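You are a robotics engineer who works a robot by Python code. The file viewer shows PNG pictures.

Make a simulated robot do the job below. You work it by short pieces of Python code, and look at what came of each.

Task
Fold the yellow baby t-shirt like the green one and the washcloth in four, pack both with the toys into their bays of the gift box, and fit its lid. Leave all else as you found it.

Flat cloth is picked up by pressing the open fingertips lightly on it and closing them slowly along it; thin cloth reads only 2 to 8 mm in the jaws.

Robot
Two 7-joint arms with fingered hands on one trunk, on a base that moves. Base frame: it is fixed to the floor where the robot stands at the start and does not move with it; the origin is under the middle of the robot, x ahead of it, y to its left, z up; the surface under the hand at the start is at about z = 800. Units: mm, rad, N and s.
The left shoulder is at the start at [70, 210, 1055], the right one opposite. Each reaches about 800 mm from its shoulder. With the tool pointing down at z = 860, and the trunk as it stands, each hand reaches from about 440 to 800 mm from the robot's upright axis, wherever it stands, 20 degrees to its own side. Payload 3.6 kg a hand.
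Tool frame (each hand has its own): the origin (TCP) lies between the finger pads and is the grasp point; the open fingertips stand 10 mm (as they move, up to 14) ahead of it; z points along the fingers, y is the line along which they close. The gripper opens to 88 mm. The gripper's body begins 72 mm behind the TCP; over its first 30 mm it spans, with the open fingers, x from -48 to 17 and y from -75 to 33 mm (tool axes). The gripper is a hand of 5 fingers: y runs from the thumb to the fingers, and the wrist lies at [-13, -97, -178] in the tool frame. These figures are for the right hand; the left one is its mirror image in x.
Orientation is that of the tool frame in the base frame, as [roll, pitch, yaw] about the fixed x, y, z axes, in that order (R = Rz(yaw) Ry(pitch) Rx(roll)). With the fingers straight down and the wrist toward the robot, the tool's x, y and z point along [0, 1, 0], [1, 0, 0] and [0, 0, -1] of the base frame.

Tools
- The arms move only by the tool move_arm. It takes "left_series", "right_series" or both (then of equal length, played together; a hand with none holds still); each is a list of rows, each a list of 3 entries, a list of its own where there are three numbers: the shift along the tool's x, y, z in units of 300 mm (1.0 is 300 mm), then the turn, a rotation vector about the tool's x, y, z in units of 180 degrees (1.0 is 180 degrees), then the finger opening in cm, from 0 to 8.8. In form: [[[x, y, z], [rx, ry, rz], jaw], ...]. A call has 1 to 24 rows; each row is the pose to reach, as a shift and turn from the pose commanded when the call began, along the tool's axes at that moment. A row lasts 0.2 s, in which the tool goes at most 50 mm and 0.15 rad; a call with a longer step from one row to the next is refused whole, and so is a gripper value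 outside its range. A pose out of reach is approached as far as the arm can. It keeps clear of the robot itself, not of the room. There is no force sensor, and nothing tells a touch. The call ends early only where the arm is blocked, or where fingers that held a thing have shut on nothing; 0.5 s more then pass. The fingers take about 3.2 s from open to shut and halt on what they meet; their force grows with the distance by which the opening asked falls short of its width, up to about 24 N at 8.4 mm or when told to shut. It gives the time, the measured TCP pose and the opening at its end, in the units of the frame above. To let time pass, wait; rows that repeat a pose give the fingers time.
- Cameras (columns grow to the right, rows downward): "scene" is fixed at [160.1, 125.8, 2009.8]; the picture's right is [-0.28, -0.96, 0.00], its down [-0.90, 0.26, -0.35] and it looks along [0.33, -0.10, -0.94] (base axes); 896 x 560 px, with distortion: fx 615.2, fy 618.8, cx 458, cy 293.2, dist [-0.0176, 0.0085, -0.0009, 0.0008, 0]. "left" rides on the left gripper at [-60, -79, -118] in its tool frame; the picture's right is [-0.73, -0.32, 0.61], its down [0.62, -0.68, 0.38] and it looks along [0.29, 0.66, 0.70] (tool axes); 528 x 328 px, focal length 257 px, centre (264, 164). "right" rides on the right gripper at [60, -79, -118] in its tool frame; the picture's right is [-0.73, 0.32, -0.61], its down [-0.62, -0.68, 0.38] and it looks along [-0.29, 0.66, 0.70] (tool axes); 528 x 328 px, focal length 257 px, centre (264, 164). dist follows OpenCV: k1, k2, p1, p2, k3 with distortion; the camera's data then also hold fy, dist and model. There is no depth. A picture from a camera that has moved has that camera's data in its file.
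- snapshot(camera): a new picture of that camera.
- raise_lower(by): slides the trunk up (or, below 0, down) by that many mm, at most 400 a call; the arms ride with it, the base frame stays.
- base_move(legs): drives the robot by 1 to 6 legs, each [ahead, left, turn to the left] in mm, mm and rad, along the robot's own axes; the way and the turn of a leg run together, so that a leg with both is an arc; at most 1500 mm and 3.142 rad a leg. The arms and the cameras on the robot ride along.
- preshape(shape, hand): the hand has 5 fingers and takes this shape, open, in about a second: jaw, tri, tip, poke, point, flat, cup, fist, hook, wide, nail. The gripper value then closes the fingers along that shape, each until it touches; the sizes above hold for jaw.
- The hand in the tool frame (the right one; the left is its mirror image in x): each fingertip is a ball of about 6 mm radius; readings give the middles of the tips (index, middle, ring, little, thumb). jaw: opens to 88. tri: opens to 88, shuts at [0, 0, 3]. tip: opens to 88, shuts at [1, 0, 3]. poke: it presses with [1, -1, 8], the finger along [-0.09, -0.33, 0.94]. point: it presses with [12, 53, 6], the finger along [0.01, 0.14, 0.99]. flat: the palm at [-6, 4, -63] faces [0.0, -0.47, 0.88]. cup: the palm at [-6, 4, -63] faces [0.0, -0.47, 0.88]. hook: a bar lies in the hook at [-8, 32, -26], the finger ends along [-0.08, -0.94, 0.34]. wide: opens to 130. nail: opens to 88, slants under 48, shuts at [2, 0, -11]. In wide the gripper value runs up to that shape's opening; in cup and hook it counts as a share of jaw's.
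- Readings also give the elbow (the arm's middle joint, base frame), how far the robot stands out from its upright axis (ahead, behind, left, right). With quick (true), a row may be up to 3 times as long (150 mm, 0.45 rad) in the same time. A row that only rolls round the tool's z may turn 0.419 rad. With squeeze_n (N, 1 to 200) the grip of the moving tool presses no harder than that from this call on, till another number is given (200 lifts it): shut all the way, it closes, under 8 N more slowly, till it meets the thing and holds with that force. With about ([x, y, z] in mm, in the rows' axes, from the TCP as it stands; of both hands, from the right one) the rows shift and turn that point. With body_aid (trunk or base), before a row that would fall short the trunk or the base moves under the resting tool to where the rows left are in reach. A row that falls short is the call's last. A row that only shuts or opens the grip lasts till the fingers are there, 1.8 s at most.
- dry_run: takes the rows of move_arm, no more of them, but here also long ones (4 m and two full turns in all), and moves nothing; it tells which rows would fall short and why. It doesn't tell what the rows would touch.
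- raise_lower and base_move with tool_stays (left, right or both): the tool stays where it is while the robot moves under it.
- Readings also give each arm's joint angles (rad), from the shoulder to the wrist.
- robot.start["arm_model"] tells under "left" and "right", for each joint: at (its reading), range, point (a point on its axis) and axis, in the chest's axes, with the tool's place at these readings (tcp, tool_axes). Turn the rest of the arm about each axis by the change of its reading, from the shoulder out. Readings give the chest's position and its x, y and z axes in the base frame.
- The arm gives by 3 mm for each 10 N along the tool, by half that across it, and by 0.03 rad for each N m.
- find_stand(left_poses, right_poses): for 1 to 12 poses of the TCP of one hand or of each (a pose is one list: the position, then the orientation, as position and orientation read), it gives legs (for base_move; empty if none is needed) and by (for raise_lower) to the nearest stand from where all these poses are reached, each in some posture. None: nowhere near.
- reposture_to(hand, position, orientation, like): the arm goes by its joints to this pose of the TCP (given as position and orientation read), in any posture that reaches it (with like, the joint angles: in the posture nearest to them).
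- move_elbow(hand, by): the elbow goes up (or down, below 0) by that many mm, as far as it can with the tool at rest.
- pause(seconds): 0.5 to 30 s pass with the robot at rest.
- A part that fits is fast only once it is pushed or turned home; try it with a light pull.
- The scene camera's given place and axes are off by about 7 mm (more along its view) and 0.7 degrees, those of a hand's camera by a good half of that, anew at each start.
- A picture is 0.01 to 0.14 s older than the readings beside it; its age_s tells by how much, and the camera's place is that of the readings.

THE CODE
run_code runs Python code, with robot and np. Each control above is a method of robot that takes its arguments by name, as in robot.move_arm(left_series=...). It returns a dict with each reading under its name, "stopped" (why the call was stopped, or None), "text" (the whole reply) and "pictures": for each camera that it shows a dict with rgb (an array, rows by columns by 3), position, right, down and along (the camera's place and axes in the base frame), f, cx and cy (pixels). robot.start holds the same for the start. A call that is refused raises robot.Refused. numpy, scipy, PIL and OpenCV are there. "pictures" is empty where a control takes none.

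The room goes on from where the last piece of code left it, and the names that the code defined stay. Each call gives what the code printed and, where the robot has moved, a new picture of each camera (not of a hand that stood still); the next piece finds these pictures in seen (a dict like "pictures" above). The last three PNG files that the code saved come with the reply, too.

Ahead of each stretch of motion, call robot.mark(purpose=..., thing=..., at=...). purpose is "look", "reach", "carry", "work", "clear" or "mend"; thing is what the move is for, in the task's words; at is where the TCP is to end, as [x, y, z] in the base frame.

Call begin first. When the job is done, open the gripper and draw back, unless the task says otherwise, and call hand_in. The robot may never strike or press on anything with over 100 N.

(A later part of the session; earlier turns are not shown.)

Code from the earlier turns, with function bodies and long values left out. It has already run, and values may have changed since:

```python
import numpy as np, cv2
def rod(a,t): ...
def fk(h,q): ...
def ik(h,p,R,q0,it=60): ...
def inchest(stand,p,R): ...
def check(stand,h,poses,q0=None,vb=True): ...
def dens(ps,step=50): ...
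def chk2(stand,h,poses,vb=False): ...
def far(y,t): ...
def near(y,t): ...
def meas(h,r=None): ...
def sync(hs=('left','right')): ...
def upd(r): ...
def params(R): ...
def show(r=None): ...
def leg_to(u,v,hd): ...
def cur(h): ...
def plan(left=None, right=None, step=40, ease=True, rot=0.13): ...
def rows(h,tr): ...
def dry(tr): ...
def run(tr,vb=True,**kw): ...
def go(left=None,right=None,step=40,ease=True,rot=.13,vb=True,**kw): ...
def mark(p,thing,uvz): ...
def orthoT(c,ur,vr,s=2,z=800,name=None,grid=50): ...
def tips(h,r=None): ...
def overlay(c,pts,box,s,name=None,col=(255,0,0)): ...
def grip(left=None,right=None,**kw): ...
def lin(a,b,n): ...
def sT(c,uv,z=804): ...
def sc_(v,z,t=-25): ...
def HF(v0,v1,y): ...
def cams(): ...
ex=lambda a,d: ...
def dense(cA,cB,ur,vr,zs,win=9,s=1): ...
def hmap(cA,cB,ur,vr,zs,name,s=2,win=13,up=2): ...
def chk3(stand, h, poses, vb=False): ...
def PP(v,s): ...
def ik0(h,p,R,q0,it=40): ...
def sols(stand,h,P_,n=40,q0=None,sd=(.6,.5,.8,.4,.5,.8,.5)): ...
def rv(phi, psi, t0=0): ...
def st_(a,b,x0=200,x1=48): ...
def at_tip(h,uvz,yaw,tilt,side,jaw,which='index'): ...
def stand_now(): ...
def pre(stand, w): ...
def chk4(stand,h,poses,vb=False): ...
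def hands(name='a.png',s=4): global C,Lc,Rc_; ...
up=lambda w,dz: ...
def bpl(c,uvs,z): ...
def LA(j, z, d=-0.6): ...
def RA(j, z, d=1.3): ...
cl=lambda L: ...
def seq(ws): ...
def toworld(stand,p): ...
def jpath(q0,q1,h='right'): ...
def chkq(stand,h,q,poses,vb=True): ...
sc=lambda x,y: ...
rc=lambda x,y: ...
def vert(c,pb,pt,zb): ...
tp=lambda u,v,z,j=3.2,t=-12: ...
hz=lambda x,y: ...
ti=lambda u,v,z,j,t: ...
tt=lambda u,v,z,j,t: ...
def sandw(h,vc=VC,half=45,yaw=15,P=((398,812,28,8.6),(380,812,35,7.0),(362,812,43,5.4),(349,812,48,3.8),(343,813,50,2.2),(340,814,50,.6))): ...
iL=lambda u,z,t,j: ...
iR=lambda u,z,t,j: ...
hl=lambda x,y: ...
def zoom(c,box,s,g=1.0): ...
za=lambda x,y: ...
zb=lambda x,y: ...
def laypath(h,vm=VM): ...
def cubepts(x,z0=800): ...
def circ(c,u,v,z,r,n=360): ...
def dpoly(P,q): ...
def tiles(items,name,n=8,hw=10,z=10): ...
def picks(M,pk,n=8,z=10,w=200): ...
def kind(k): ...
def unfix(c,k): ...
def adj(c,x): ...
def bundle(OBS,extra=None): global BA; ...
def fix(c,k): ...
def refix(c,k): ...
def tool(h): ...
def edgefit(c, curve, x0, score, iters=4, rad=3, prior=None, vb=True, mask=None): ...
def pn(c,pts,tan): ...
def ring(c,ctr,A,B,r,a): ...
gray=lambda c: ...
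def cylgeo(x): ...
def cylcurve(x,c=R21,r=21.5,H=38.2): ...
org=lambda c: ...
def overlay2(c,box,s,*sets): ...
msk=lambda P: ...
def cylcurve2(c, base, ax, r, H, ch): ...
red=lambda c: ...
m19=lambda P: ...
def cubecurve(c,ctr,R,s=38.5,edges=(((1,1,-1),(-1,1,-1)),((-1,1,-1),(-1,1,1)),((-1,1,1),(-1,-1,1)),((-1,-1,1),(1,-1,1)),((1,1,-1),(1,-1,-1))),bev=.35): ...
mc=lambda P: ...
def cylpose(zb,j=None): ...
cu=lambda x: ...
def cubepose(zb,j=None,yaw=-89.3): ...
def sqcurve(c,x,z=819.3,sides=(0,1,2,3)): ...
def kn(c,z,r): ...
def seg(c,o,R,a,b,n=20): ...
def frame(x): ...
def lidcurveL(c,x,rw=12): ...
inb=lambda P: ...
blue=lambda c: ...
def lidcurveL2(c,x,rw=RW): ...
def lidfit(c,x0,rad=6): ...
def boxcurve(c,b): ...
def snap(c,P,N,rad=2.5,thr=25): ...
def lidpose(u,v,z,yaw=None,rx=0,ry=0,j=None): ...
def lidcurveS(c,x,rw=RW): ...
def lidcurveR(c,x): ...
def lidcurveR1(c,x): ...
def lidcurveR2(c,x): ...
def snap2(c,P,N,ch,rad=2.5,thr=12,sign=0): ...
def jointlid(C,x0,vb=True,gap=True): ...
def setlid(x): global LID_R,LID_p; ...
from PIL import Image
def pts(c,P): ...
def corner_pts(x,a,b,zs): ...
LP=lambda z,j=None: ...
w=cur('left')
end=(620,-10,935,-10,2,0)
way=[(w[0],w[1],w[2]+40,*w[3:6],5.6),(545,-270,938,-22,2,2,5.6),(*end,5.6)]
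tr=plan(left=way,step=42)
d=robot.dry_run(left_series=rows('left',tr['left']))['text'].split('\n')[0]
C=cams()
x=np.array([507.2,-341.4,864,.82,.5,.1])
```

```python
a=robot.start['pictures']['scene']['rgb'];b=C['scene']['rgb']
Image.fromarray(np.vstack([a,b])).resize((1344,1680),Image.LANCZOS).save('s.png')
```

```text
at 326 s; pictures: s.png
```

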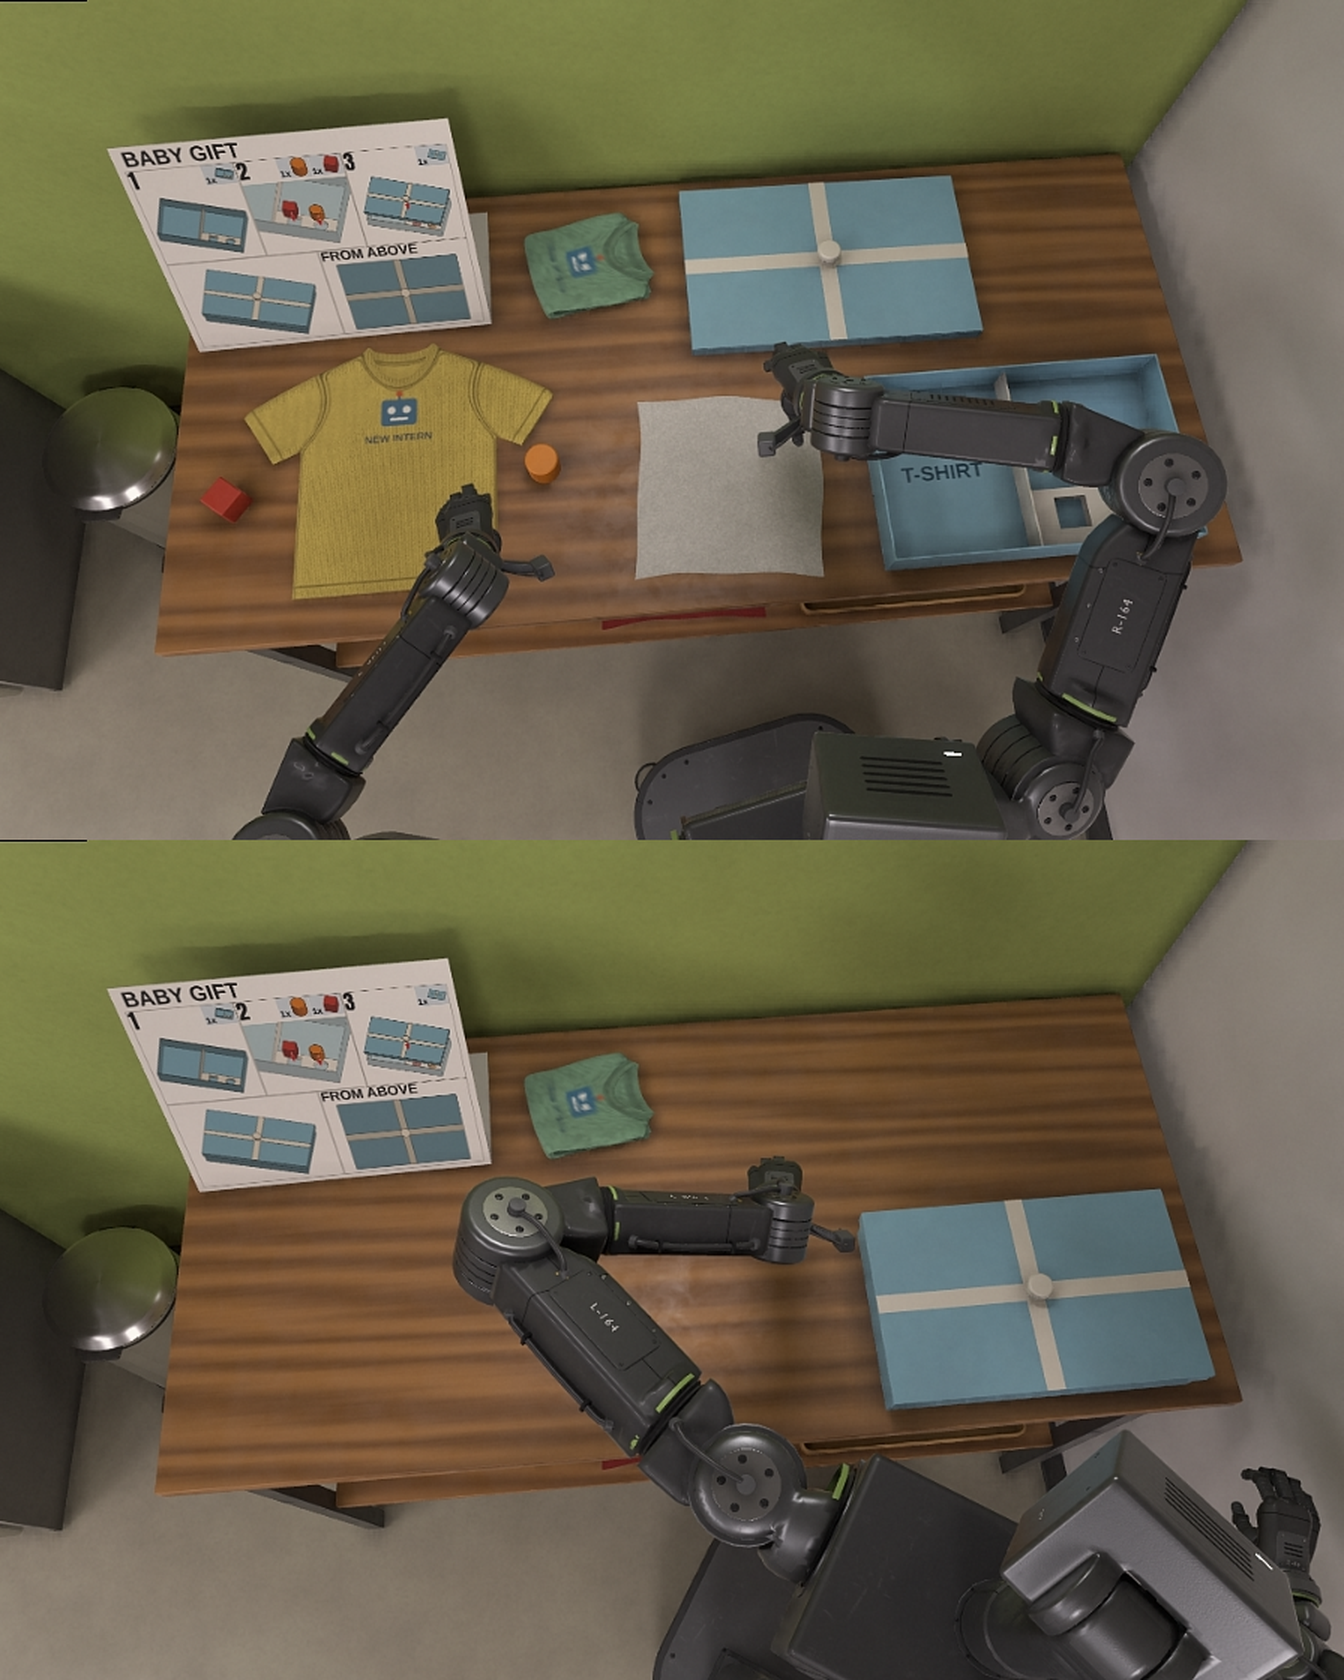

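Request:
hand_in()

```text
Handed in.
```

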